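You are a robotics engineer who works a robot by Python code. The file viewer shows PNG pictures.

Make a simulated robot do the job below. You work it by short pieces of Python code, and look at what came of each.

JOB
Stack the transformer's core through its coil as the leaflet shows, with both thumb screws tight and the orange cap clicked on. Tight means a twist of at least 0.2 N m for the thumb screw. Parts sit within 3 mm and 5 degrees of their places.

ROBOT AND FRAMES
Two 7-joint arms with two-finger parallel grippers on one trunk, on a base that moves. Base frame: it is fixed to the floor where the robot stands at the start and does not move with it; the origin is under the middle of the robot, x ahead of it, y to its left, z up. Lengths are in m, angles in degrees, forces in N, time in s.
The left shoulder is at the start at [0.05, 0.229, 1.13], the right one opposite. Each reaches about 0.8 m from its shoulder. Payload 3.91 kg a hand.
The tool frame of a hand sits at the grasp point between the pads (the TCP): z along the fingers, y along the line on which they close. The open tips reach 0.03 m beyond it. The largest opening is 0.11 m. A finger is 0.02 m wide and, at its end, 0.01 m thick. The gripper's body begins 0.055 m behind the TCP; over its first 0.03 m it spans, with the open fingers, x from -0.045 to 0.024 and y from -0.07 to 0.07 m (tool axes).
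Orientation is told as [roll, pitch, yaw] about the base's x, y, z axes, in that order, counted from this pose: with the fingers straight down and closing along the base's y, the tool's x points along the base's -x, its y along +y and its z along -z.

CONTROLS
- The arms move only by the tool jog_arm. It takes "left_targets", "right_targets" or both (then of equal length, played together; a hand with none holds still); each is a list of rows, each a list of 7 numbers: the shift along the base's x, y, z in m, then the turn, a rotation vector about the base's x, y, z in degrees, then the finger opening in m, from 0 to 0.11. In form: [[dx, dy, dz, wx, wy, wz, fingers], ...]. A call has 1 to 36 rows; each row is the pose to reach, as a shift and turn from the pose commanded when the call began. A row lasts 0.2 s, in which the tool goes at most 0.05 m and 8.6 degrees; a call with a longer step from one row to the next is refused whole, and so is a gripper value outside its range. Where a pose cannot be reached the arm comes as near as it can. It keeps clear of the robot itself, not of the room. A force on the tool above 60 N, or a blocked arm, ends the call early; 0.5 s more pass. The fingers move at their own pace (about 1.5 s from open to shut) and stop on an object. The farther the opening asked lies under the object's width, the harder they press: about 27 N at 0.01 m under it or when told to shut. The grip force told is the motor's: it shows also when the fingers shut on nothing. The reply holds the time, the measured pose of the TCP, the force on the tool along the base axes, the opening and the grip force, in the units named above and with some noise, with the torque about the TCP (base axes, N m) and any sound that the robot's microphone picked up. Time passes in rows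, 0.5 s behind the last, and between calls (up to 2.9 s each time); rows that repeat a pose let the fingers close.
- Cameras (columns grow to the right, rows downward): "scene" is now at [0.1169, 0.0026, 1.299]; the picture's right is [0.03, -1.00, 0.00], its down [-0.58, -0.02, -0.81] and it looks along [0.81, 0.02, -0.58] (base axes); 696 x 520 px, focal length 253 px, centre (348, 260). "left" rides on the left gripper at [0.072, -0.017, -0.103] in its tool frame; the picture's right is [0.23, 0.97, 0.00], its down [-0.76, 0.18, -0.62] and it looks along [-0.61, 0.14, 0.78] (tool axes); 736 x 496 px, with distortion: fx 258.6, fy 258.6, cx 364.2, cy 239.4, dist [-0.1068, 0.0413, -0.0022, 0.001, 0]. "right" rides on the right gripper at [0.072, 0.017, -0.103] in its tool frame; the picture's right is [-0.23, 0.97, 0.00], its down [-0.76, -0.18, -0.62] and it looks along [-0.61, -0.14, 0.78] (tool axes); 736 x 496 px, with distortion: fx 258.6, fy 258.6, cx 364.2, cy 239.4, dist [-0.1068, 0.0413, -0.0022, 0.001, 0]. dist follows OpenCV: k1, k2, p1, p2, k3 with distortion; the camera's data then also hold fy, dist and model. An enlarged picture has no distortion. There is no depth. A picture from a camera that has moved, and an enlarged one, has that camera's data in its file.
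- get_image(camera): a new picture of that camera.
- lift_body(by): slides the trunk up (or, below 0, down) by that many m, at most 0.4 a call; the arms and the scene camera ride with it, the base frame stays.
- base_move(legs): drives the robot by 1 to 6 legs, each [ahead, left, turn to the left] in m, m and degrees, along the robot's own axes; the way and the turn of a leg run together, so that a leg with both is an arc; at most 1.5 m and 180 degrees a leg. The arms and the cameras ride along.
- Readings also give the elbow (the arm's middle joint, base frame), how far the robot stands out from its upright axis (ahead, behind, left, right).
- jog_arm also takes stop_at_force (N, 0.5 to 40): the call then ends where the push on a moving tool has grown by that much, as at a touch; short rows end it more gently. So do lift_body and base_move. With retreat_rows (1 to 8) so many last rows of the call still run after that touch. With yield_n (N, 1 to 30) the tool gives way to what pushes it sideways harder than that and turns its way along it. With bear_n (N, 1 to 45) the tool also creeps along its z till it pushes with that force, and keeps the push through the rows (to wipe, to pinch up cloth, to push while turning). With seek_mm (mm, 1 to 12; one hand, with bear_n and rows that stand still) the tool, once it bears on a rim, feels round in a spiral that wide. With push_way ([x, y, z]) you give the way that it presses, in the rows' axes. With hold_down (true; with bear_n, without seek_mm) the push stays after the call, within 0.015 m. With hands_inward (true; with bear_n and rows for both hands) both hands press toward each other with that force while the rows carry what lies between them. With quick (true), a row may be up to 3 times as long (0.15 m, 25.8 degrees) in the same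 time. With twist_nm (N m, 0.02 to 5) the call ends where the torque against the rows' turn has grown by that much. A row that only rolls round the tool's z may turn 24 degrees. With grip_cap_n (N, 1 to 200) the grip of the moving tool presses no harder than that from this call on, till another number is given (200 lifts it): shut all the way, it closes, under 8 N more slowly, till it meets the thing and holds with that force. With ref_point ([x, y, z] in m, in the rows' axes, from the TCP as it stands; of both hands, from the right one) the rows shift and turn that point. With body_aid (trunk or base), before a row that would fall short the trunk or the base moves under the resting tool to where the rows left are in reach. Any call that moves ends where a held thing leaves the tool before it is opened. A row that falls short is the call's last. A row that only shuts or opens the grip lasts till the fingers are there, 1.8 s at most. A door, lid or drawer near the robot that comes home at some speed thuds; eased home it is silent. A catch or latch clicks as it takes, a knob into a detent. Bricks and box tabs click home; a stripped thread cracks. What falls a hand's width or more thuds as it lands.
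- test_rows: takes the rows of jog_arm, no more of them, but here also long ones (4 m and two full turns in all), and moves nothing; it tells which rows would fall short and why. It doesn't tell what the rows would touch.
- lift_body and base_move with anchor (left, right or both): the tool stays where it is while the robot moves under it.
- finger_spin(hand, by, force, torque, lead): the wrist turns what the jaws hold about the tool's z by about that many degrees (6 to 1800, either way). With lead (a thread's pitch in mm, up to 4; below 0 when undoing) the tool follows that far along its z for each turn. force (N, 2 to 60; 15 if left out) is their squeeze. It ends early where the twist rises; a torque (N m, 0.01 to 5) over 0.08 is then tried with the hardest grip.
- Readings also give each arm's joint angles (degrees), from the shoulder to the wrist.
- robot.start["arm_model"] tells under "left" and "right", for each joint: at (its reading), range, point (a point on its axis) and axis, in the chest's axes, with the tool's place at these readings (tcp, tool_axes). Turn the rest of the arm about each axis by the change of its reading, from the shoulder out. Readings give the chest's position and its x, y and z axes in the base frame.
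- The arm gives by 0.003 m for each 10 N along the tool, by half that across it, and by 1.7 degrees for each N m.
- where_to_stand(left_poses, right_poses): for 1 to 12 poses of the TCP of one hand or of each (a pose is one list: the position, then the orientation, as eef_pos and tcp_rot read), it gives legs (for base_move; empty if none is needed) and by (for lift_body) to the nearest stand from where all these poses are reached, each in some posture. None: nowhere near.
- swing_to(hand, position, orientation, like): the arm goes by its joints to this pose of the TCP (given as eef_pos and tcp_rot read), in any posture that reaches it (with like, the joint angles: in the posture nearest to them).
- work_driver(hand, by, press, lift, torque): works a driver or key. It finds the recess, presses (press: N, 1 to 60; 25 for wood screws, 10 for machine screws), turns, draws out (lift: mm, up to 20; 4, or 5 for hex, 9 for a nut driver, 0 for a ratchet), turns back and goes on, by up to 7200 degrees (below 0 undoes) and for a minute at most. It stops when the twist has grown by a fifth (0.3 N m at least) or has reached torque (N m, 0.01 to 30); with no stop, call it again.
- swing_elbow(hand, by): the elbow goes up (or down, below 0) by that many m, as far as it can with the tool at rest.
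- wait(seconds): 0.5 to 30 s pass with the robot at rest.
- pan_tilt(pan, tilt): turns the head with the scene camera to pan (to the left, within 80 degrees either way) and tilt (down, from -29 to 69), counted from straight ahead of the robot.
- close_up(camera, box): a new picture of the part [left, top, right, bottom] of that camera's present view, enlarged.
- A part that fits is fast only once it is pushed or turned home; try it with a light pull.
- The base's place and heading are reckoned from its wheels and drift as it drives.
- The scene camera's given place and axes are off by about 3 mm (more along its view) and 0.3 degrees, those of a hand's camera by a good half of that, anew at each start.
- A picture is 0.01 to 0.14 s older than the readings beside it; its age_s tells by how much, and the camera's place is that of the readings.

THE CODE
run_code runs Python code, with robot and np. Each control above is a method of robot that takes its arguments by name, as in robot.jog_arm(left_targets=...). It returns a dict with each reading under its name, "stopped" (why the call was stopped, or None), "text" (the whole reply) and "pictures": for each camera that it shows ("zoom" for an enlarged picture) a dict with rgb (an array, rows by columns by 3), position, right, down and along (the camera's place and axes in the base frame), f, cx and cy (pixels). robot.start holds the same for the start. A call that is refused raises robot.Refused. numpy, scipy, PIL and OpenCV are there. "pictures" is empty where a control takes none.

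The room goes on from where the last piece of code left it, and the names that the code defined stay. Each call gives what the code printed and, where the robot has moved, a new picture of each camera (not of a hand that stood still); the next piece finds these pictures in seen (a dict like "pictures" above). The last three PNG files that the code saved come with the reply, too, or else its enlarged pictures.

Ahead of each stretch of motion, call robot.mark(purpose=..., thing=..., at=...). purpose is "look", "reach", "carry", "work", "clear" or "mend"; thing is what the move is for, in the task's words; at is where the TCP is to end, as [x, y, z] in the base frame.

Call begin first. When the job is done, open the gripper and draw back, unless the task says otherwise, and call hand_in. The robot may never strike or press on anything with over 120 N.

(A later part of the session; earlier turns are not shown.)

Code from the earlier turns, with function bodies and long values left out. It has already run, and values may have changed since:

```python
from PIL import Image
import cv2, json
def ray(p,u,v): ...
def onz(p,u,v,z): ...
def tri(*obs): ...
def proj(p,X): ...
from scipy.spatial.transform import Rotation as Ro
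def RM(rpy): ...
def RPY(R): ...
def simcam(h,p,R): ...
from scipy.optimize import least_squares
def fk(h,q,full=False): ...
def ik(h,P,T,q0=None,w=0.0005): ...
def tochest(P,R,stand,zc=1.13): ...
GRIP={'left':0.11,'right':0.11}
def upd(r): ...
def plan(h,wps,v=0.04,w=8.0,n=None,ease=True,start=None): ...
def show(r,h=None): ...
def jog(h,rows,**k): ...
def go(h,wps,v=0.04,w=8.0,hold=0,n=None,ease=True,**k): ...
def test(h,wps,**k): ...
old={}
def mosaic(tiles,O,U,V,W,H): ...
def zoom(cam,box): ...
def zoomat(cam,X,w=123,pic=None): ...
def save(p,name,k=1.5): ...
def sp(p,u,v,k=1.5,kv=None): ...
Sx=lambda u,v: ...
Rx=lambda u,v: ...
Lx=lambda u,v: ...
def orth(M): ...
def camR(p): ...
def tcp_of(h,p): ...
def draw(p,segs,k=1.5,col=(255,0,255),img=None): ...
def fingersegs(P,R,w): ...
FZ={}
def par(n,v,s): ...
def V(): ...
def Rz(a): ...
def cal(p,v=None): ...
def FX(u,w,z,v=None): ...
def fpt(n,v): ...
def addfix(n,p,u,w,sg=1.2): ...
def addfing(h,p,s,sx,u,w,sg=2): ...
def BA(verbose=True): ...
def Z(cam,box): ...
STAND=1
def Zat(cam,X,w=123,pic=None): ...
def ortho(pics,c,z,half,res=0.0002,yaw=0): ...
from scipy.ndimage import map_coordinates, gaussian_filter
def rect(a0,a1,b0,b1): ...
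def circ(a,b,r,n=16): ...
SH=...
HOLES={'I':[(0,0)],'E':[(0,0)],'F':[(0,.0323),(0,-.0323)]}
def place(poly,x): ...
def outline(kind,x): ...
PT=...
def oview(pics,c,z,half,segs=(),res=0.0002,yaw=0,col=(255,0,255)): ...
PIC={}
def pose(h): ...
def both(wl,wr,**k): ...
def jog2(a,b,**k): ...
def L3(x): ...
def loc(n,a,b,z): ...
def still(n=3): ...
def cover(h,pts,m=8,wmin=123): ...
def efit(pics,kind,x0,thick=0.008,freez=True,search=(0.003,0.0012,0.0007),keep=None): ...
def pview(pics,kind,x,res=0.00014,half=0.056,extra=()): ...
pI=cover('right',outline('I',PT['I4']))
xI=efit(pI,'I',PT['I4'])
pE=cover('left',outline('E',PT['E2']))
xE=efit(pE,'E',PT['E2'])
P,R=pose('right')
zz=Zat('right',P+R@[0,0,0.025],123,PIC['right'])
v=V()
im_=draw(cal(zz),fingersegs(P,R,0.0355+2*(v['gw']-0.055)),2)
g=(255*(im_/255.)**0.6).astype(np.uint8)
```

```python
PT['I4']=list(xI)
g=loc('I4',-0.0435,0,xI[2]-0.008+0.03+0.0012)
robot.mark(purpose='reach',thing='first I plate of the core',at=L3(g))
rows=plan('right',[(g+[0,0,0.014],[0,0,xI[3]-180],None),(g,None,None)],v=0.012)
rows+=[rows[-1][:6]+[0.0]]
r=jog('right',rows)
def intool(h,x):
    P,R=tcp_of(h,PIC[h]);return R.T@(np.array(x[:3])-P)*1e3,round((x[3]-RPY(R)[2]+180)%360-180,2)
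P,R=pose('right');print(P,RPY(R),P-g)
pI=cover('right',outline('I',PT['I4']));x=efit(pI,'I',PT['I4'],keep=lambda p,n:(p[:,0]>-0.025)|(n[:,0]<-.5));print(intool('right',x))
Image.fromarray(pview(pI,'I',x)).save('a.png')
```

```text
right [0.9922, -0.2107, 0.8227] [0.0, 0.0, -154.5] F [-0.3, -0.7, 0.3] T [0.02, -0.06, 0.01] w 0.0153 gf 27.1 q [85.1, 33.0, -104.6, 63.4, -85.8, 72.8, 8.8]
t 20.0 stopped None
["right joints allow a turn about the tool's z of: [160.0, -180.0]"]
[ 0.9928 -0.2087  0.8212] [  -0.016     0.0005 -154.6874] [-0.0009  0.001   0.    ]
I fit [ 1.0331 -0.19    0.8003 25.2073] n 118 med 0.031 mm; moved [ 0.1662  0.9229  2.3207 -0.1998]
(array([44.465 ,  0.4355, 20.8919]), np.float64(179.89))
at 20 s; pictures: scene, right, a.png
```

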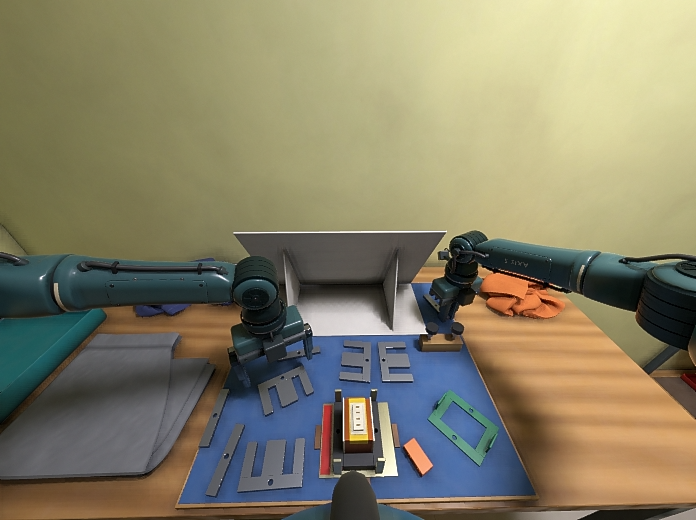

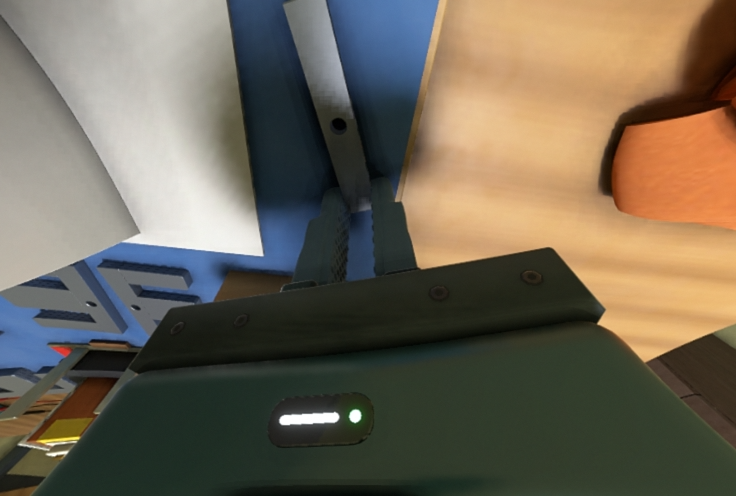

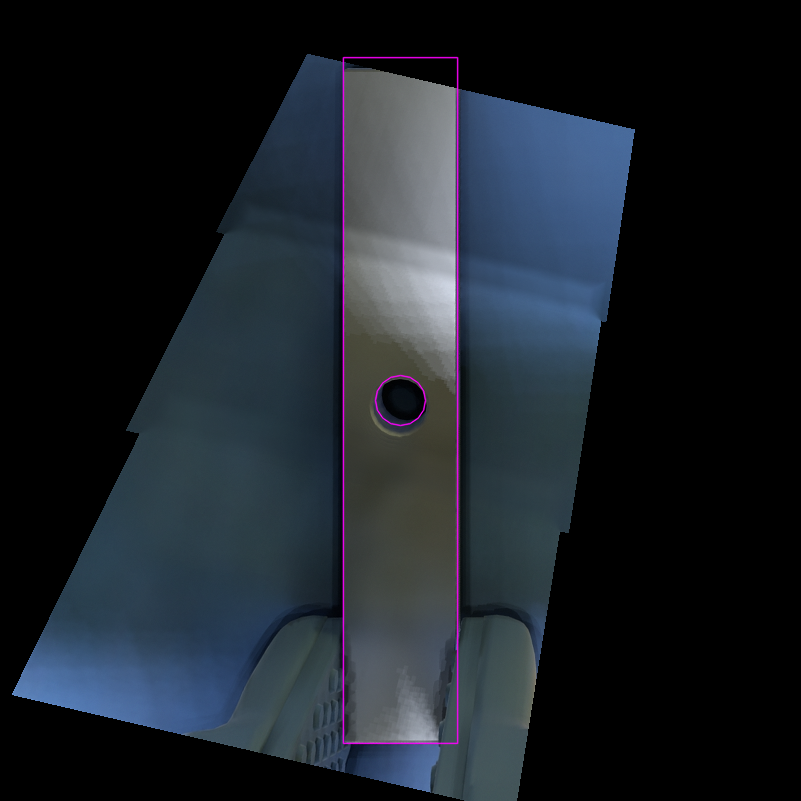

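```python
YAW=np.degrees(V()['ca'])
pre=FX(-0.0435,-0.038,0.893)
robot.mark(purpose='carry',thing='first I plate of the core',at=L3(FX(-0.0435,-0.0323,0.843)))
wps=[([0.988,-0.218,0.86],None,None),([0.96,-0.228,0.925],None,None),([0.85,-0.19,0.94],[0,0,-163],None),([0.70,-0.07,0.925],[0,0,YAW-180],None),(pre,None,None)]
rows=plan('right',wps,v=0.035);print(len(rows),robot.test_rows(right_targets=rows)['text'])
r=jog('right',rows)
P,R=pose('right');print(P,RPY(R),P-pre)
```

```text
16 every row is in reach
right [0.6634, -0.035, 0.8941] [-0.3, -0.2, -174.7] F [-0.2, 0.6, -1.0] T [-0.04, 0.02, 0.0] w 0.0154 gf 26.4 q [94.9, 24.2, -104.1, 133.6, -95.1, 77.9, 108.2]
t 23.6 stopped None
["right joints allow a turn about the tool's z of: [60.0, -280.0]"]
[ 0.6638 -0.0331  0.894 ] [  -0.2983    0.0271 -174.8119] [-0.0003 -0.0017  0.001 ]
at 24 s; pictures: scene, right
```

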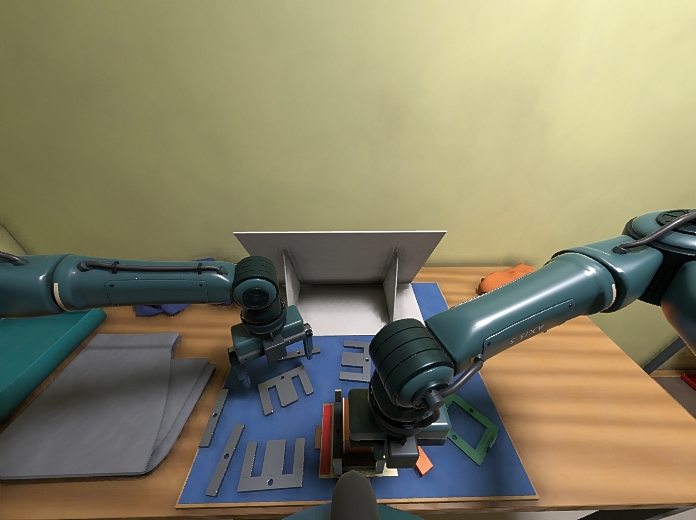

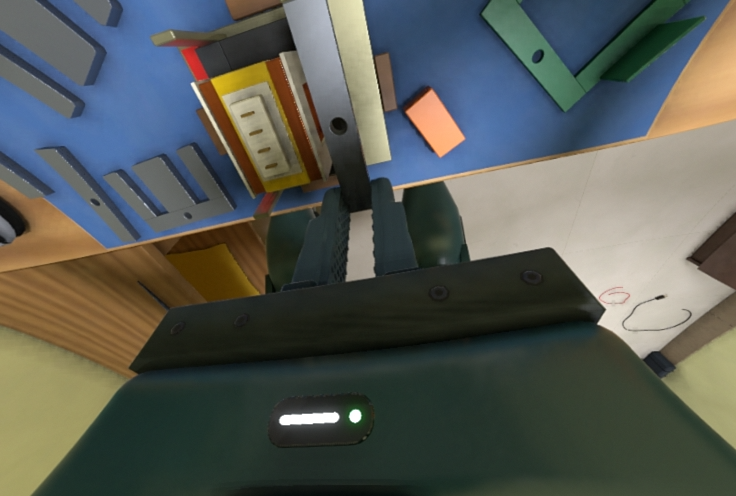

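```python
v=V()
FD=dict(zb=0.0,zq=v['zq']-v['zb'],za=v['za']-v['zb'],zt=v['zt']-v['zb'],zf=v['zf']-v['zb'],zp=v['zp']-v['zb'])
def r3(a0,a1,b0,b1,z): return np.array([(a,b,z) for a,b in rect(a0,a1,b0,b1)])
def fixmodel():
    m={'pad':r3(-v['au'],v['au'],-v['av'],v['av'],FD['za']),'tb':r3(-v['tu'],v['tu'],-v['tv'],v['tv'],FD['zt']),'bed':r3(-v['bu'],v['bu'],-v['bv'],v['bv'],0),'plate':r3(-v['pu'],v['pu'],-v['pv'],v['pv'],FD['zp'])}
    for s in(1,-1):
        m['fl%d'%s]=r3(-v['fu'],v['fu'],*sorted([s*v['fv'],s*(v['fv']-0.0016)]),FD['zf'])
        for t in(1,-1): m['post%d%d'%(t,s)]=r3(t*v['qu']-0.002,t*v['qu']+0.002,s*v['qv']-0.006,s*v['qv']+0.006,FD['zq'])
    return m
FM=fixmodel();FIX=np.array([v['cx'],v['cy'],v['zb'],YAW])
def T3(p,x): return np.atleast_2d(p)@Rz(np.radians(x[3])).T+x[:3]
def fixsegs(x): return [T3(p,x) for p in FM.values()]
pF=cover('right',[T3(FM['post11'],FIX),T3(FM['post-11'],FIX),T3(FM['post-1-1'],FIX),T3(FM['bed'],FIX),T3(FM['fl1'],FIX),[P+R@[0,0,0.03]]]);print(len(pF))
img=oview(pF,FIX,FIX[2]+FD['za'],(0.062,0.062),[],0.0001,np.radians(YAW))
def toplane(pic,seg,z):
    o=cal(pic)['position'];seg=np.atleast_2d(seg);return o+(seg-o)*((z-o[2])/(seg[:,2]-o[2]))[:,None]
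def fview(pics,x,z=None,extra=(),half=(0.062,0.062),res=0.0001,c=None,model=True,gam=0.8):
    z=x[2]+FD['za'] if z is None else z
    img,tp,fp_=ortho(pics,x if c is None else c,z,half,res,np.radians(x[3]));img=(255*(img/255.)**gam).astype(np.uint8)
    for S_,col in((fixsegs(x) if model else [],(255,0,255)),(extra,(0,255,0))):
        for s in S_: cv2.polylines(img,[(tp(toplane(pics[0],s,z))*16).round().astype(np.int32)],False,col,1,cv2.LINE_AA,4)
    return img
Image.fromarray(fview(pF,FIX)).save('a.png')
```

```text
8
at 24 s; pictures: a.png
```

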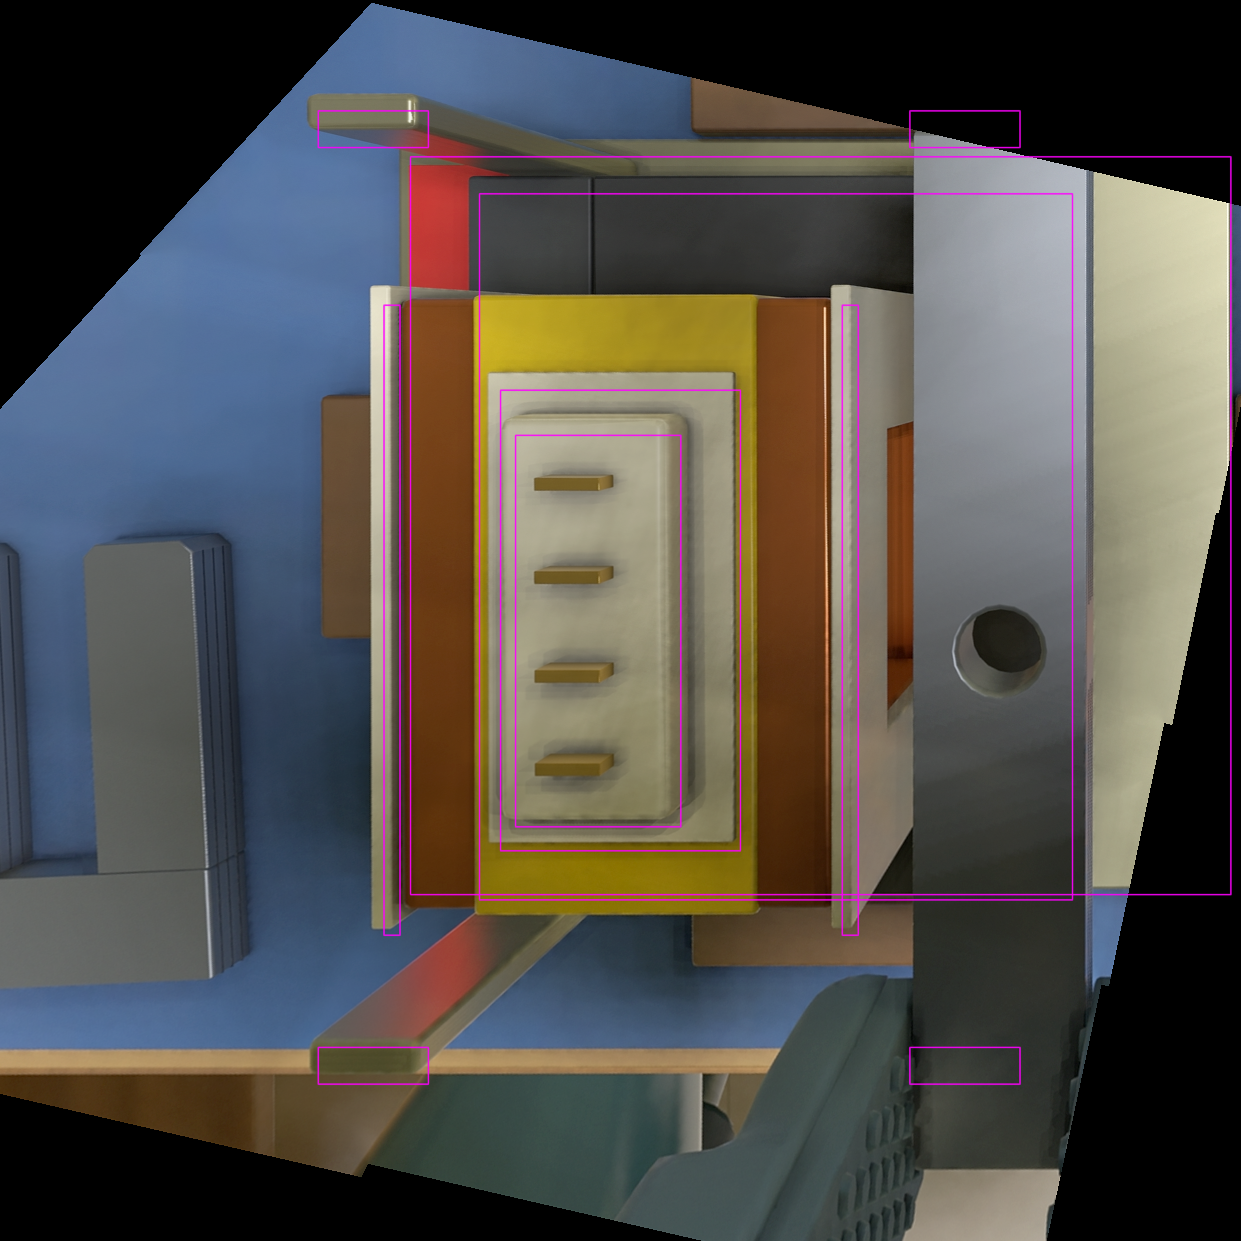

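```python
def edges_of(poly,z,tag,away=True,step=0.001,m=0.001):
    out=[];poly=np.array(poly)[:,:2]
    for a,b in zip(poly[:-1],poly[1:]):
        Ln=np.linalg.norm(b-a)
        if Ln<2*m+1e-4: continue
        d=(b-a)/Ln
        for t in np.arange(m,Ln-m+1e-6,step): out.append((np.r_[a+d*t,z],np.array([d[1],-d[0],0]),tag,away))
    return out
def gfit(pics,E,x0,free=(0,1,2,3),search=(0.003,0.001,0.0005),report=True,zs=0.004,thr=0.008):
    """x: x,y,z,yaw,[pitch about local y, roll about local x]"""
    x=np.r_[np.array(x0,float),np.zeros(6-len(x0))];xs=x.copy();cp=[cal(p) for p in pics];ims=[cv2.GaussianBlur(p['rgb'].astype(np.float32),(0,0),1.2) for p in pics]
    pts=np.array([e[0] for e in E]);nr=np.array([e[1] for e in E]);tags=np.array([e[2] for e in E]);aw=np.array([e[3] for e in E]);free=list(free)
    RR=lambda y:Ro.from_euler('ZYX',y[3:6],degrees=True).as_matrix()
    for sr in search:
        Rx_=RR(x);X=pts@Rx_.T+x[:3];N=nr@Rx_.T;ts=np.arange(-sr,sr+1e-9,0.00004);M=[]
        for c,im in zip(cp,ims):
            H,W=im.shape[:2];Q=X[:,None]+ts[None,:,None]*N[:,None];px=proj(c,Q.reshape(-1,3)).reshape(len(X),len(ts),2).astype(np.float32)
            ok=((px[...,0]>2)&(px[...,0]<W-3)&(px[...,1]>2)&(px[...,1]<H-3)).all(1)
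            vv=np.log(cv2.remap(im,px[...,0],px[...,1],cv2.INTER_LINEAR)+25);vv=gaussian_filter(vv,(0,2,0));g=np.linalg.norm(np.gradient(vv,axis=1),axis=2)*np.exp(-0.5*(ts/sr/0.9)**2)
            j=g.argmax(1);gm=g.max(1);dv=c['position']-X;face=(dv*N).sum(1)/np.linalg.norm(dv,axis=1)
            for i in np.where(ok&(gm>thr)&(j>1)&(j<len(ts)-2)&((face<0.02)|~aw))[0]: M.append((i,c['position'],Q[i,j[i]]))
        ii=np.array([m[0] for m in M]);O=np.array([m[1] for m in M]);Q=np.array([m[2] for m in M])
        def res(y):
            Ry=RR(y);Xi=pts[ii]@Ry.T+y[:3];up=Ry[:,2];Qz=O+(Q-O)*(((Xi-O)@up)/((Q-O)@up))[:,None];return ((Qz-Xi)*(nr[ii]@Ry.T)).sum(1)
        def f(w):
            y=x.copy();y[free]=w;return np.r_[res(y)/0.00012,(y[2]-xs[2])/zs,(y[4:]-xs[4:])/3]
        r=least_squares(f,x[free],x_scale=np.array([1e-3,1e-3,1e-3,1,1,1])[free],loss='cauchy');x[free]=r.x
    e=res(x)*1e3
    if report:
        print('fit',x,'moved',((x-xs)*[1e3,1e3,1e3,1,1,1]).round(2),'n',len(ii),'med',np.median(abs(e)).round(3))
        key=np.array(['%s(%+d,%+d)'%(tags[i],round(nr[i][0]),round(nr[i][1])) for i in ii])
        print('   ',' '.join('%s:%.2f[%d]'%(k,np.median(e[key==k]),(key==k).sum()) for k in sorted(set(key))))
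    return x if len(x0)==6 else x[:4]
def fixedges(bed=True,posts=True,fl=True):
    E=edges_of(FM['pad'],FD['za'],'pad',False)
    if fl:
        for s in(1,-1): E+=edges_of(FM['fl%d'%s],FD['zf'],'fl%d'%s,True,0.001 ,0.0005)
    if posts:
        for k in FM:
            if k.startswith('post'): E+=edges_of(FM[k],FD['zq'],k,True,0.0005,0.0012)
    if bed: E+=edges_of(FM['bed'],0,'bed',True,0.002)
    return E
xf=gfit(pF,fixedges(False,False,False),FIX+[0.0012,0.0008,0.0025,0])
xf=gfit(pF,fixedges(),xf,search=(0.001,0.0005))
def partedges(kind,away=False,hole=True):
    E=[]
    for i,p in enumerate(SH[kind]): E+=edges_of(p,0,kind+str(i),away,0.001,0.002 if kind=='E' else 0.001)
    if hole:
        for a,b in HOLES[kind]:
            for t in np.linspace(0,2*np.pi,32,endpoint=False): E.append((np.array([a+RH*np.cos(t),b+RH*np.sin(t),0]),-np.array([np.cos(t),np.sin(t),0]),'h',False))
    return E
RH=0.0042
x0=np.r_[P+R@[0.0438,0,0.0225],YAW]
EI=[e for e in partedges('I') if e[0][0]>-0.028 or (e[1][0]<-.5 and abs(e[0][1])<0.005)]
xi=gfit(pF,EI,x0,search=(0.002,0.001,0.0005));print(intool('right',xi))
def rel(xf,x): return (Rz(np.radians(xf[3])).T@(np.array(x[:3])-xf[:3])*1e3).round(2),round((x[3]-xf[3]+180)%360-180,2)
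print('I in fixture',rel(xf,xi))
Image.fromarray(fview(pF,xf,extra=[T3(np.c_[np.array(p),np.zeros(len(p))],xi) for p in SH['I']+[circ(0,0,RH)]])).save('a.png')
```

```text
fit [0.7059 0.0101 0.8152 5.2373 0.     0.    ] moved [ 0.75 -1.    0.61  0.09  0.    0.  ] n 294 med 0.021
    pad(+0,+1):0.02[121] pad(+0,-1):0.02[82] pad(+1,+0):-0.02[47] pad(-1,+0):-0.02[44]
fit [0.7058 0.0103 0.8146 5.351  0.     0.    ] moved [-0.13  0.22 -0.6   0.11  0.    0.  ] n 713 med 0.099
    bed(+0,+1):-0.34[108] bed(+1,+0):0.32[38] bed(-1,+0):0.04[7] fl-1(+0,+1):0.36[111] fl-1(+1,+0):0.06[2] fl-1(-1,+0):0.08[1] fl1(+0,+1):-0.05[111] fl1(+1,+0):0.12[2] fl1(-1,+0):0.05[2] pad(+0,+1):0.10[120] pad(+0,-1):0.04[82] pad(+1,+0):0.03[45] pad(-1,+0):0.07[45] post-1-1(+0,+1):0.18[4] post-1-1(-1,+0):0.05[3] post-11(+0,+1):-0.32[8] post11(+0,+1):-0.38[4] post11(+1,+0):-0.27[20]
fit [ 0.7068 -0.0291  0.8707  5.0451  0.      0.    ] moved [-0.62  0.01 -0.81 -0.1   0.    0.  ] n 309 med 0.058
    I0(+0,+1):0.02[126] I0(+0,-1):0.02[119] I0(-1,+0):-0.02[9] h(+0,+1):-0.10[10] h(+0,-1):0.10[10] h(+1,+0):0.22[5] h(+1,+1):-0.14[5] h(+1,-1):-0.22[3] h(-1,+0):0.02[10] h(-1,+1):-0.06[6] h(-1,-1):0.06[6]
(array([43.1803, -0.0578, 23.3098]), np.float64(179.86))
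I in fixture (array([ -2.71, -39.32,  56.05]), np.float64(-0.31))
at 24 s; pictures: a.png
```

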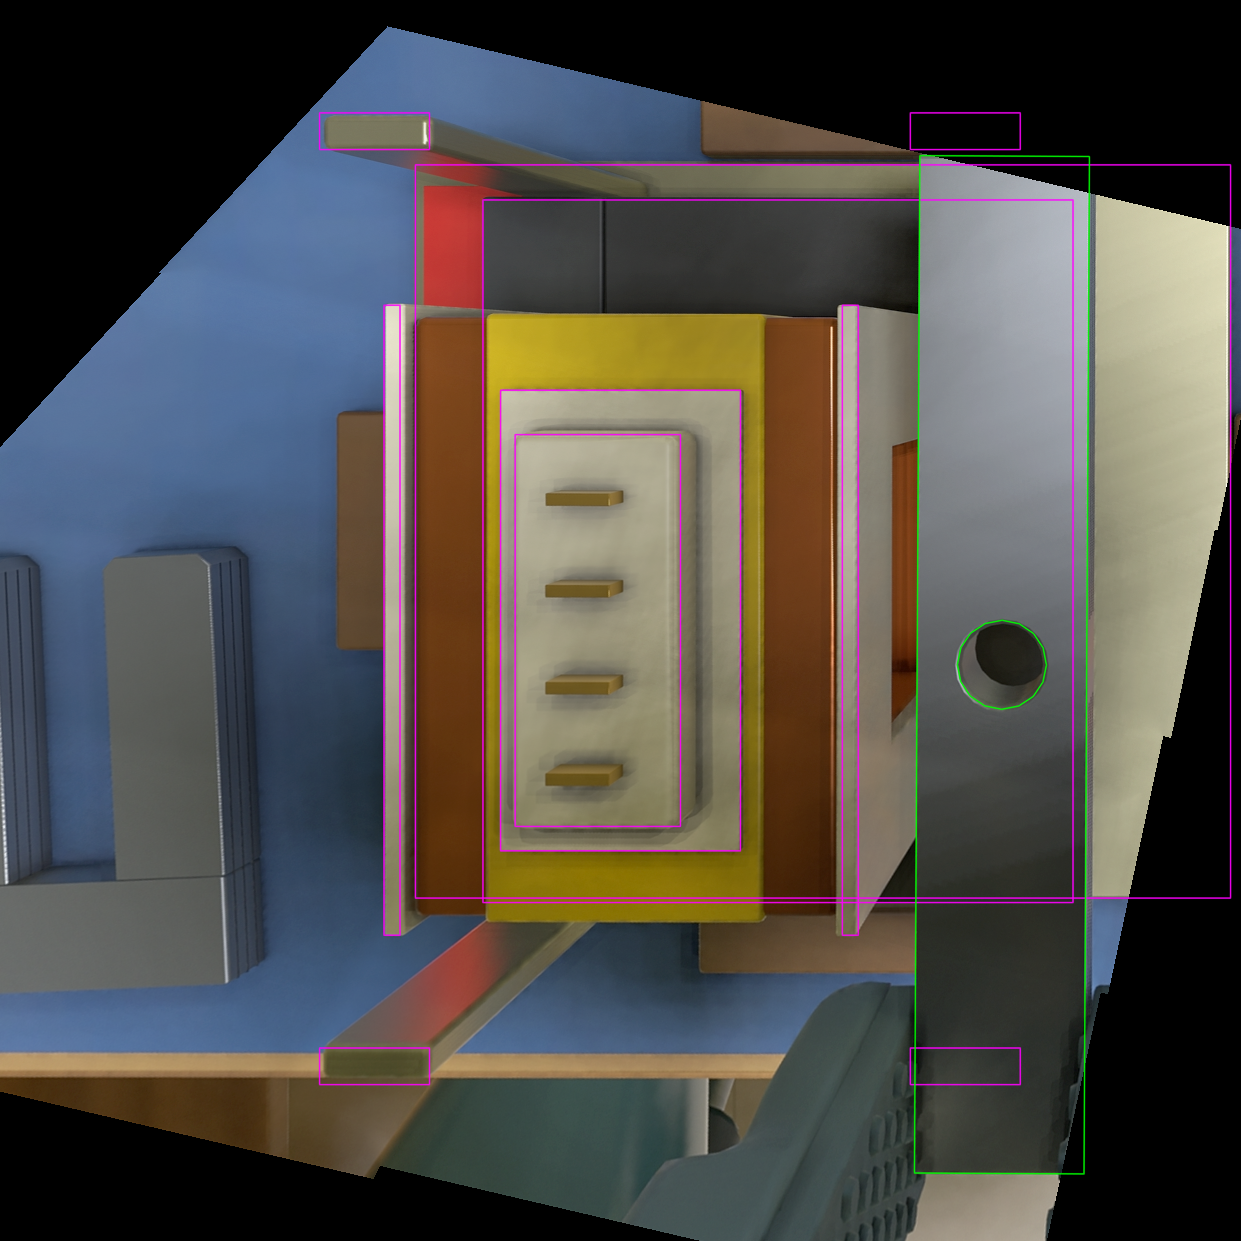

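```python
def carry_to(h,xf,x,u,w,ztop,dyaw=0.0):
    """TCP pose that puts the held part's origin at (u,w,ztop) of the fixture, with yaw = fixture + dyaw"""
    P,R=tcp_of(h,PIC[h]);da=np.radians((xf[3]+dyaw-x[3]+180)%360-180);Q=Rz(da)
    return T3([u,w,ztop],xf)[0]+Q@(P-x[:3]),Q@R
def level(R): return RM([0,0,RPY(R)[2]])
xf[3]=5.27
Pt,Rt=carry_to('right',xf,xi,0,-0.0329,0.0475);Rt=level(Rt)
r=go('right',[(Pt,Rt,None)],v=0.005)
def measureI(h,xf,inhand,far=False):
    P,R=pose(h)
    pts=[T3(FM['pad'],xf),T3(FM['fl1'],xf),T3(FM['fl-1'],xf),[P+R@[-0.008,0,0.023]],[P+R@[0.09,0.01,0.023]],[P+R@[0.09,-0.01,0.023]]]+[T3(FM[k],xf) for k in FM if k.startswith('post')]
    pF=cover(h,pts);xf=gfit(pF,fixedges(False,False,False),xf,search=(0.003,0.001,0.0005),report=False);xf=gfit(pF,fixedges(False),xf,search=(0.0007,0.0004))
    x0=np.r_[P+R@inhand,RPY(R)[2]+180];xi=gfit(pF,EI,x0,search=(0.0015,0.0007,0.0004),zs=0.0005);print('in tool',intool(h,xi),'in fixture',rel(xf,xi))
    Image.fromarray(fview(pF,xf,extra=[T3(np.c_[np.array(p),np.zeros(len(p))],xi) for p in SH['I']+[circ(0,0,RH)]],res=0.00013)).save('a.png')
    return xf,xi,pF
FM['fl1']=r3(-v['fu'],v['fu'],0.0217,0.0237,FD['zf']);FM['fl-1']=r3(-v['fu'],v['fu'],-0.0237,-0.0217,FD['zf'])
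for s in(1,-1):
    for t in(1,-1): FM['post%d%d'%(t,s)]=r3(t*0.051-0.0017,t*0.051+0.0017,s*0.0322-0.0057,s*0.0322+0.0057,FD['zq'])
xf,xi,pF=measureI('right',xf,[0.0432,0,0.0232]);print(pose('right')[0]-Pt)
```

```text
right [0.6646, -0.0277, 0.8868] [0.3, -0.2, -174.7] F [0.0, 0.8, -1.8] T [0.01, 0.04, 0.0] w 0.0154 gf 27.0 q [94.3, 22.5, -105.7, 131.8, -96.1, 77.1, 108.2]
t 24.7 stopped None
["right joints allow a turn about the tool's z of: [60.0, -280.0]"]
fit [0.7056 0.0106 0.8138 5.2309 0.     0.    ] moved [-0.16  0.38 -0.9  -0.05  0.    0.  ] n 903 med 0.058
    fl-1(+0,+1):0.04[170] fl-1(+1,+0):0.12[8] fl-1(-1,+0):0.22[2] fl1(+0,+1):-0.03[198] fl1(+1,+0):0.08[3] fl1(-1,+0):0.22[6] pad(+0,+1):0.08[178] pad(+0,-1):0.12[151] pad(+1,+0):0.04[50] pad(-1,+0):0.18[64] post-11(+0,+1):-0.07[9] post-11(-1,+0):-0.20[42] post11(+0,+1):-0.11[3] post11(+1,+0):0.00[19]
fit [ 0.7086 -0.0233  0.8621  5.1467  0.      0.    ] moved [-0.36  0.05 -0.42 -0.09  0.    0.  ] n 375 med 0.037
    I0(+0,+1):-0.00[191] I0(+0,-1):-0.00[112] I0(+1,+0):0.06[8] I0(-1,+0):-0.02[9] h(+0,+1):-0.06[10] h(+0,-1):0.06[10] h(+1,+0):0.04[5] h(+1,+1):0.04[5] h(+1,-1):-0.04[3] h(-1,+0):0.08[10] h(-1,+1):0.12[6] h(-1,-1):-0.10[6]
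in tool (array([42.8466, -0.0818, 23.6216]), np.float64(179.91)) in fixture (array([ -0.18, -33.98,  48.33]), np.float64(-0.08))
[ 0.0001 -0.0005  0.0004]
at 25 s; pictures: scene, right, a.png
```

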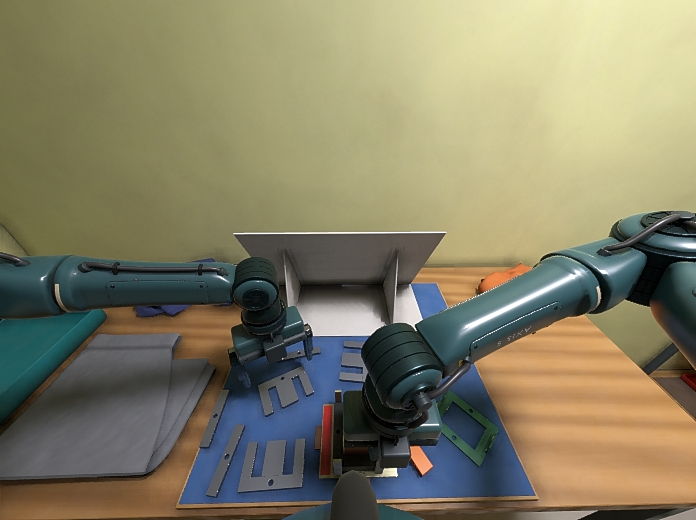

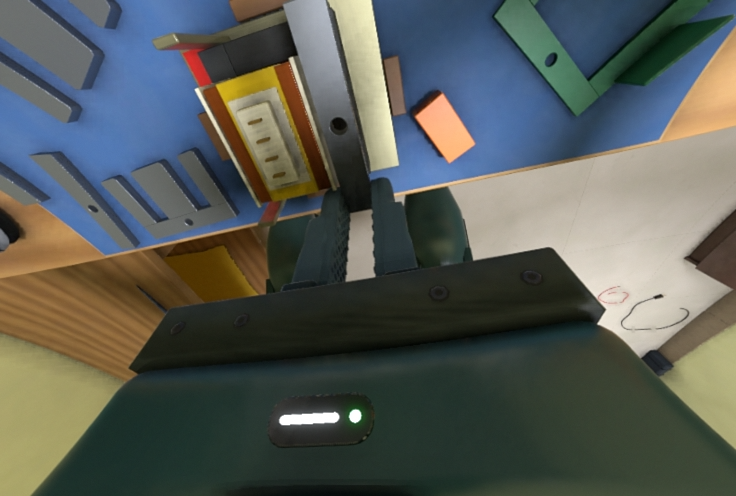

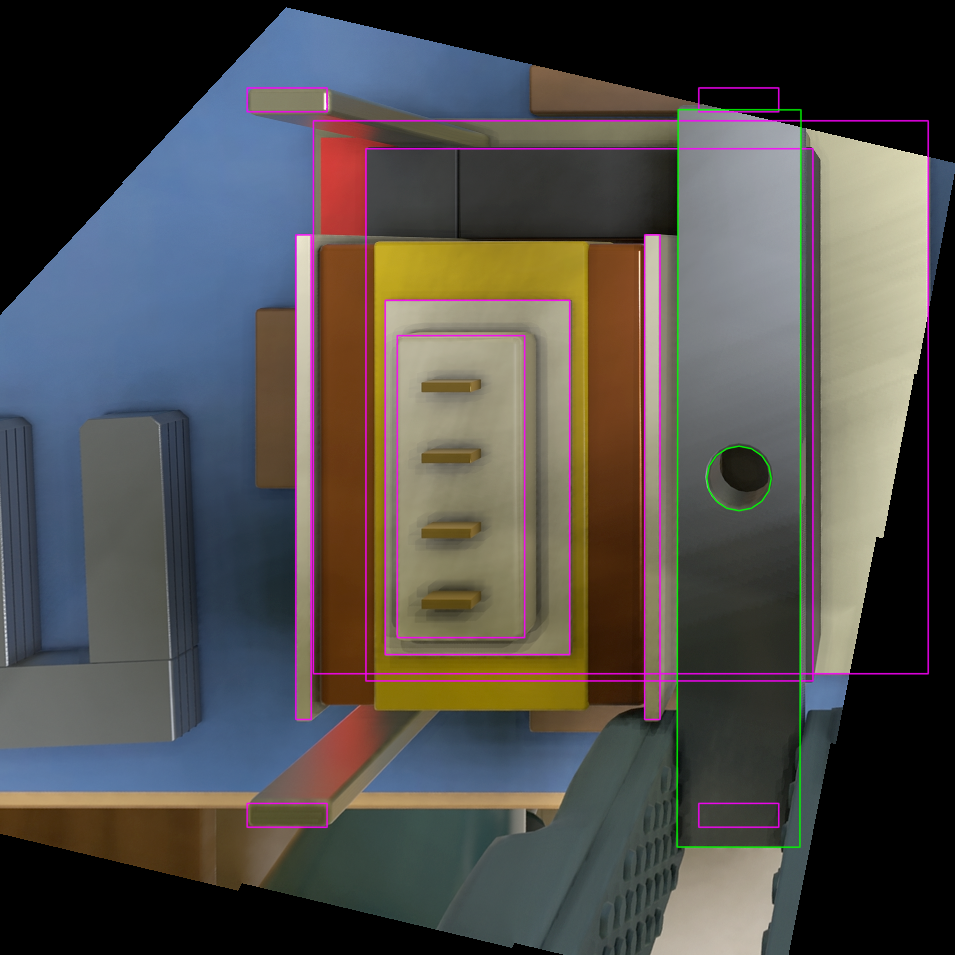

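```python
def rowsto(h,pts,R=None,g=None,start=None):
    """explicit rows through TCP points"""
    P0,R0_=start or pose(h);rv=np.zeros(3) if R is None else np.degrees(Ro.from_matrix(R@R0_.T).as_rotvec())
    return [L3(np.r_[np.array(p)-P0,rv,GRIP[h] if g is None else g]) for p in pts]
def lower(h,xf,xi,w,zs,force=4,u=0,dyaw=0):
    Rt=level(carry_to(h,xf,xi,u,w,zs[0],dyaw)[1])
    return jog(h,rowsto(h,[carry_to(h,xf,xi,u,w,z,dyaw)[0] for z in zs],Rt),stop_at_force=force)
zs_=np.r_[0.0475,0.046,0.044,0.042,np.arange(0.038,0.0125,-0.005),0.011,0.010,0.009,0.008,0.007,0.006]
r=lower('right',xf,xi,-0.0326,zs_)
xf,xi,pF=measureI('right',xf,[0.0430,0,0.0234])
```

```text
right [0.664, -0.0273, 0.8461] [0.0, 0.0, -174.4] F [0.2, 0.1, 0.6] T [-0.01, -0.03, -0.01] w 0.0154 gf 26.9 q [89.4, 21.3, -110.2, 129.7, -103.8, 74.8, 108.8]
t 28.5 stopped stopped in row 16 (right hand): the force on the tool changed by as much as was asked; the commanded pose now lies on the row's line, as far along as the tool got
["right joints allow a turn about the tool's z of: [70.0, -280.0]", "stopped in row 16 (right hand): the force on the tool changed by as much as was asked; the commanded pose now lies on the row's line, as far along as the tool got"]
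fit [0.7058 0.0114 0.8131 5.2829 0.     0.    ] moved [-0.16  0.46 -0.74 -0.01  0.    0.  ] n 453 med 0.053
    fl-1(+0,+1):-0.01[98] fl-1(+1,+0):0.04[4] fl-1(-1,+0):0.31[2] fl1(+0,+1):0.02[90] fl1(+1,+0):0.07[2] fl1(-1,+0):0.19[2] pad(+0,+1):0.10[62] pad(+0,-1):0.13[76] pad(+1,+0):-0.01[22] pad(-1,+0):0.25[29] post-1-1(+0,+1):0.04[3] post-1-1(-1,+0):-0.10[19] post-11(+0,+1):-0.07[3] post-11(-1,+0):-0.16[19] post11(+0,+1):-0.16[3] post11(+1,+0):-0.04[19]
fit [ 0.7093 -0.0203  0.8218  5.3795  0.      0.    ] moved [ 0.54  0.09  0.37 -0.15  0.    0.  ] n 240 med 0.021
    I0(+0,+1):-0.01[91] I0(+0,-1):-0.01[88] I0(-1,+0):0.05[18] h(+0,+1):0.26[5] h(+0,-1):0.11[6] h(+1,+0):0.07[10] h(+1,+1):0.12[5] h(+1,-1):0.02[6] h(-1,+0):0.22[5] h(-1,+1):0.10[3] h(-1,-1):0.23[3]
in tool (array([43.5432, -0.0392, 23.029 ]), np.float64(179.85)) in fixture (array([  0.6 , -31.91,   8.68]), np.float64(0.1))
at 29 s; pictures: scene, right, a.png
```

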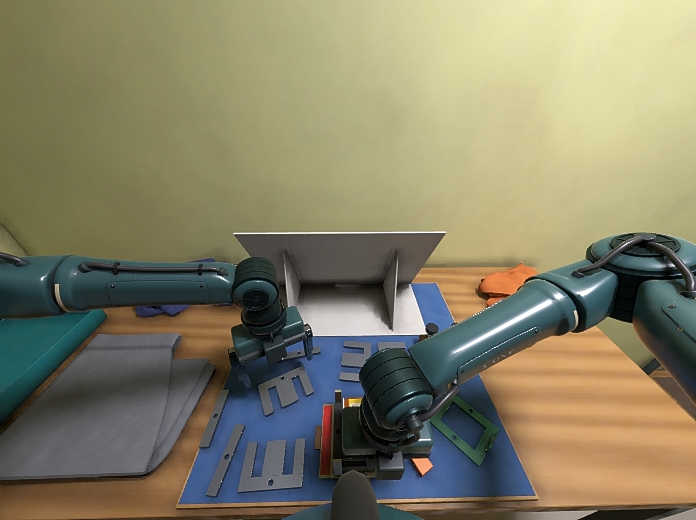

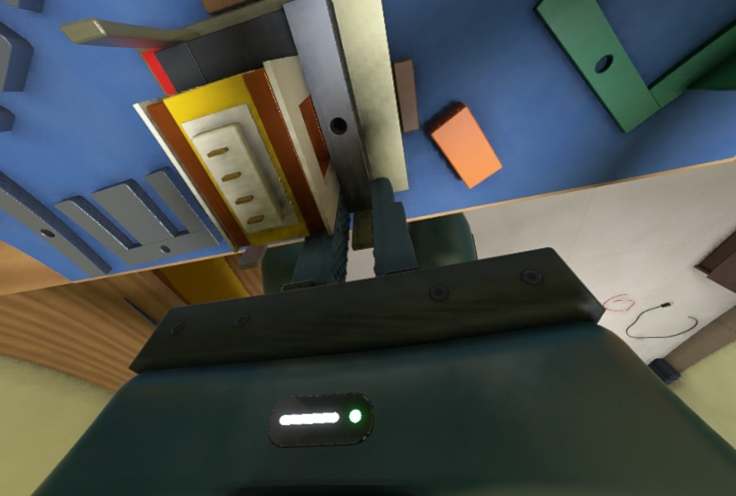

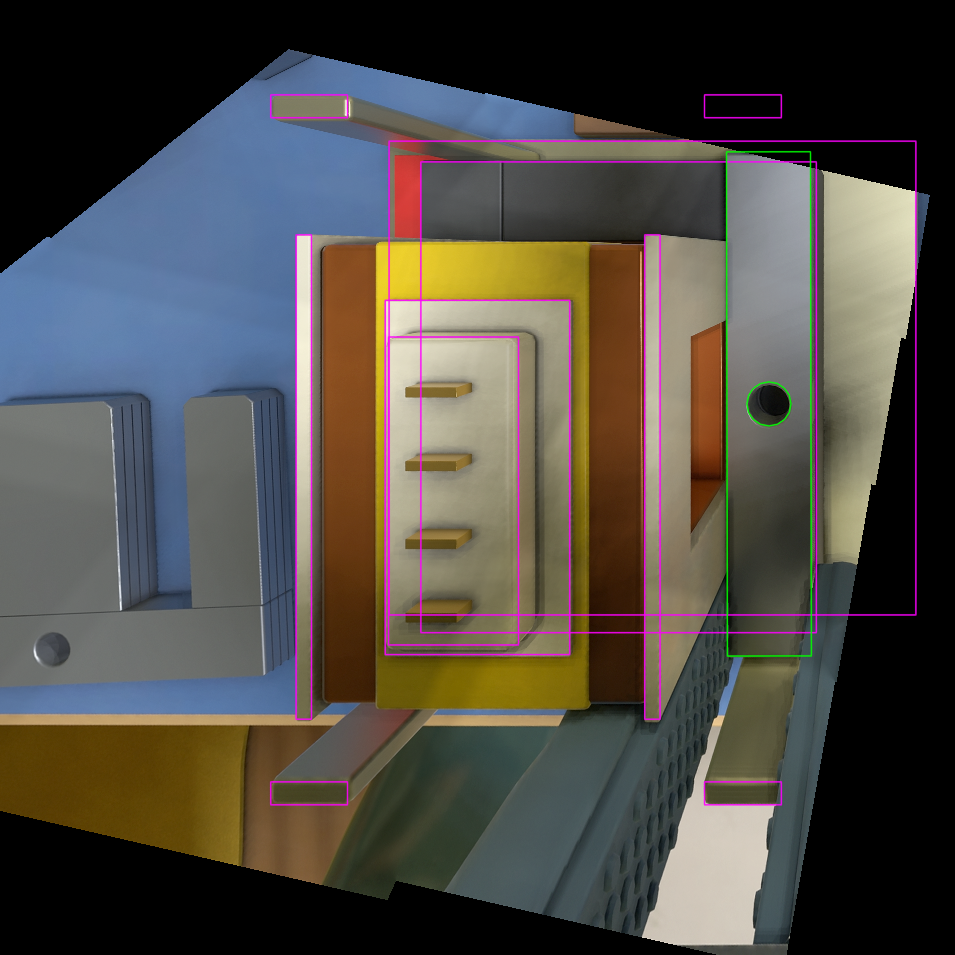

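```python
FIXR=xf.copy()
P,R=pose('right');park=[0.82,-0.14,0.95]
robot.mark(purpose='clear',thing='first I plate of the core',at=park)
rows=rowsto('right',[P],g=0.03);GRIP['right']=0.03
rows+=plan('right',[(P+[-0.0008,0,0.03],None,None),(P+[-0.002,-0.005,0.07],None,None),(P+[0.04,-0.06,0.10],[0,0,-140],0.11),(park,[0,0,-91.5],None)],v=0.03)
print(len(rows),robot.test_rows(right_targets=rows)['text'])
r=jog('right',rows)
ps=cover('scene',[T3(FM['plate'],FIX),T3(FM['post11'],FIX)]);print(len(ps))
Image.fromarray(fview(ps,FIX,z=FIX[2]+0.008,model=False)).save('a.png')
```

```text
16 every row is in reach
right [0.8189, -0.1418, 0.9517] [-0.2, 0.0, -91.2] F [0.3, -0.4, -0.2] T [-0.04, 0.01, -0.02] w 0.1101 gf 0.1 q [98.8, 46.8, -98.6, 114.5, -85.2, 85.7, -17.7]
t 32.4 stopped None
["right joints allow a turn about the tool's z of: [190.0, -150.0]"]
2
at 32 s; pictures: scene, right, a.png
```

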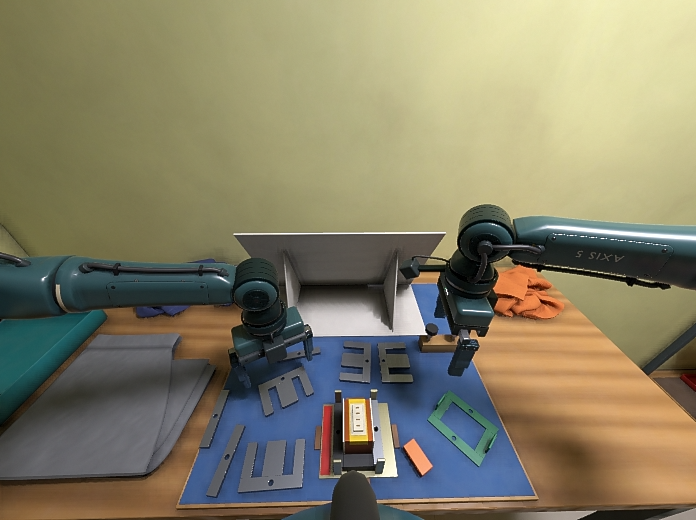

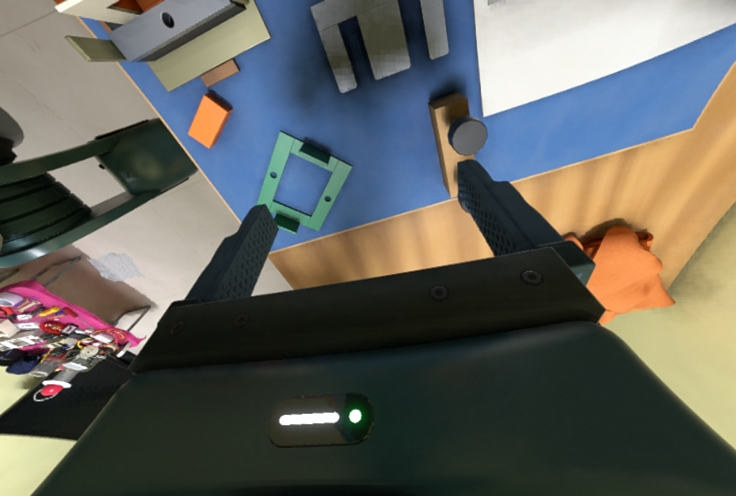

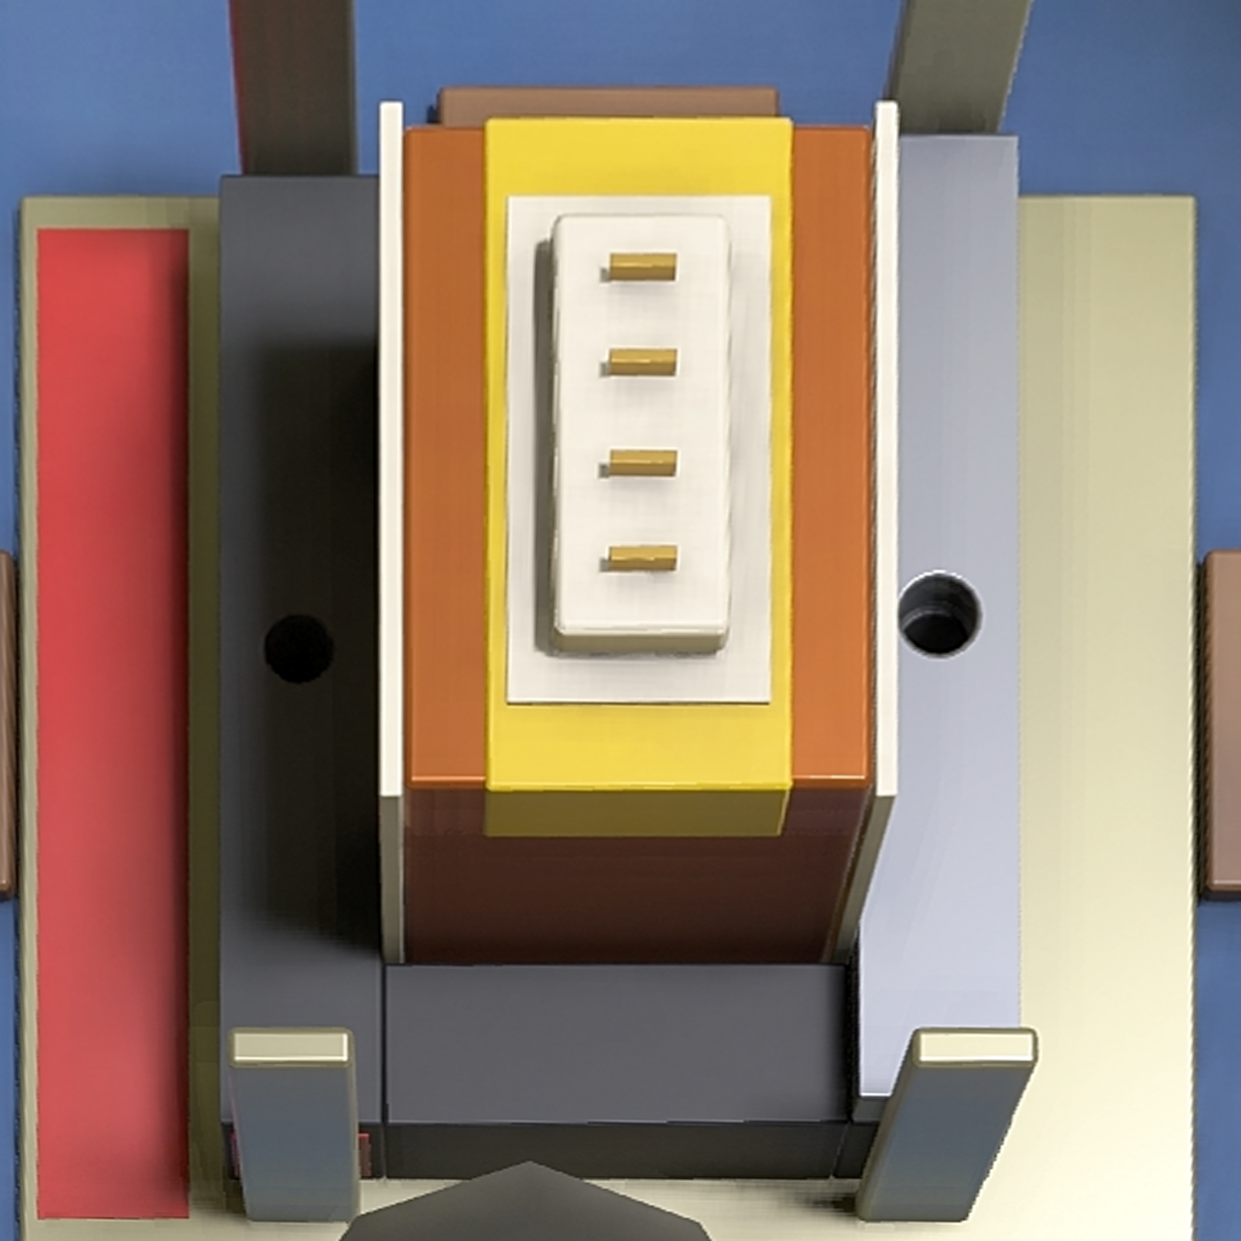

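```python
EE=partedges('E',away=False)
def seepart(h,n,kind=None,free=(0,1,2,3)):
    kind=kind or n[0];pp=cover(h,outline(kind,PT[n]));x=efit(pp,kind,PT[n]);x=gfit(pp,partedges(kind,True),x,free=free,search=(0.0007,0.0004));return pp,x
pE,xE=seepart('left','E2');PT['E2']=list(xE)
g=loc('E2',0.003,0,0.8218)
robot.mark(purpose='reach',thing='first E plate of the core',at=L3(g))
rows=plan('left',[(g+[0,0,0.02],[0,0,xE[3]],None),(g,None,None)],v=0.014);rows+=[rows[-1][:6]+[0.0]]
r=jog('left',rows)
P,R=pose('left');print(P,RPY(R),P-g)
def heldE(h,sgn,inhand,free=(0,1,2,3,4),show_=True):
    """sgn=-1: legs along the tool's -x (camera outside), +1: legs under the camera"""
    P,R=pose(h);x0=np.r_[P+R@inhand,RPY(R)[2]+(0 if sgn<0 else 180),0,0]
    pp=cover(h,outline('E',x0[:4]))
    E=[e for e in partedges('E',True) if not(abs(e[0][1])>0.04 and (e[0][0]>-0.009 if sgn<0 else e[0][0]<0.016)) and (sgn>0 or e[0][0]<0.038)]
    x=gfit(pp,E,x0,free=free,search=(0.002,0.001,0.0005));print('in tool',intool(h,x),'pitch',x[4].round(2))
    if show_: Image.fromarray(pview(pp,'E',x[:4],res=0.00012)).save('b.png')
    return x,pp
x,pp=heldE('left',-1,[0.003,0,0.023])
```

```text
E fit [   0.7979    0.1677    0.7997 -148.4184] n 711 med 0.047 mm; moved [ 1.4247 -1.2891  3.6921 -0.6184]
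fit [   0.7979    0.1677    0.7996 -148.4655    0.        0.    ] moved [-0.03 -0.05 -0.1  -0.05  0.    0.  ] n 806 med 0.048
    E0(+0,+1):0.00[237] E0(+0,-1):0.01[259] E0(+1,+0):0.05[201] h(+0,+1):0.15[19] h(+0,-1):0.01[20] h(+1,+0):0.08[10] h(+1,+1):0.15[6] h(+1,-1):0.05[10] h(-1,+0):0.04[20] h(-1,+1):0.13[12] h(-1,-1):0.00[12]
left [0.7946, 0.1655, 0.8223] [0.1, 0.1, -148.4] F [-1.1, 1.4, 2.8] T [0.0, 0.01, 0.01] w 0.0958 gf 26.8 q [85.3, 37.5, -106.8, 109.0, 79.6, -72.8, -79.1]
t 34.4 stopped None
["left joints allow a turn about the tool's z of: [90.0, -250.0]"]
[0.795  0.1662 0.8229] [  -0.1249    0.162  -148.5361] [-0.0003  0.0001  0.0011]
fit [   0.7971    0.1677    0.8001 -148.6839    0.1005    0.    ] moved [-0.56 -0.18  0.27 -0.15  0.1   0.  ] n 256 med 0.022
    E0(+0,+1):-0.02[90] E0(+0,-1):0.02[53] E0(+1,+0):0.01[39] h(+0,+1):0.14[10] h(+0,-1):-0.05[10] h(+1,+0):0.23[10] h(+1,+1):0.22[6] h(+1,-1):0.13[6] h(-1,+0):0.08[18] h(-1,+1):0.16[6] h(-1,-1):0.00[8]
in tool (array([ 2.4272, -0.1413, 22.7331]), np.float64(-0.15)) pitch 0.1
at 34 s; pictures: scene, left, b.png
```

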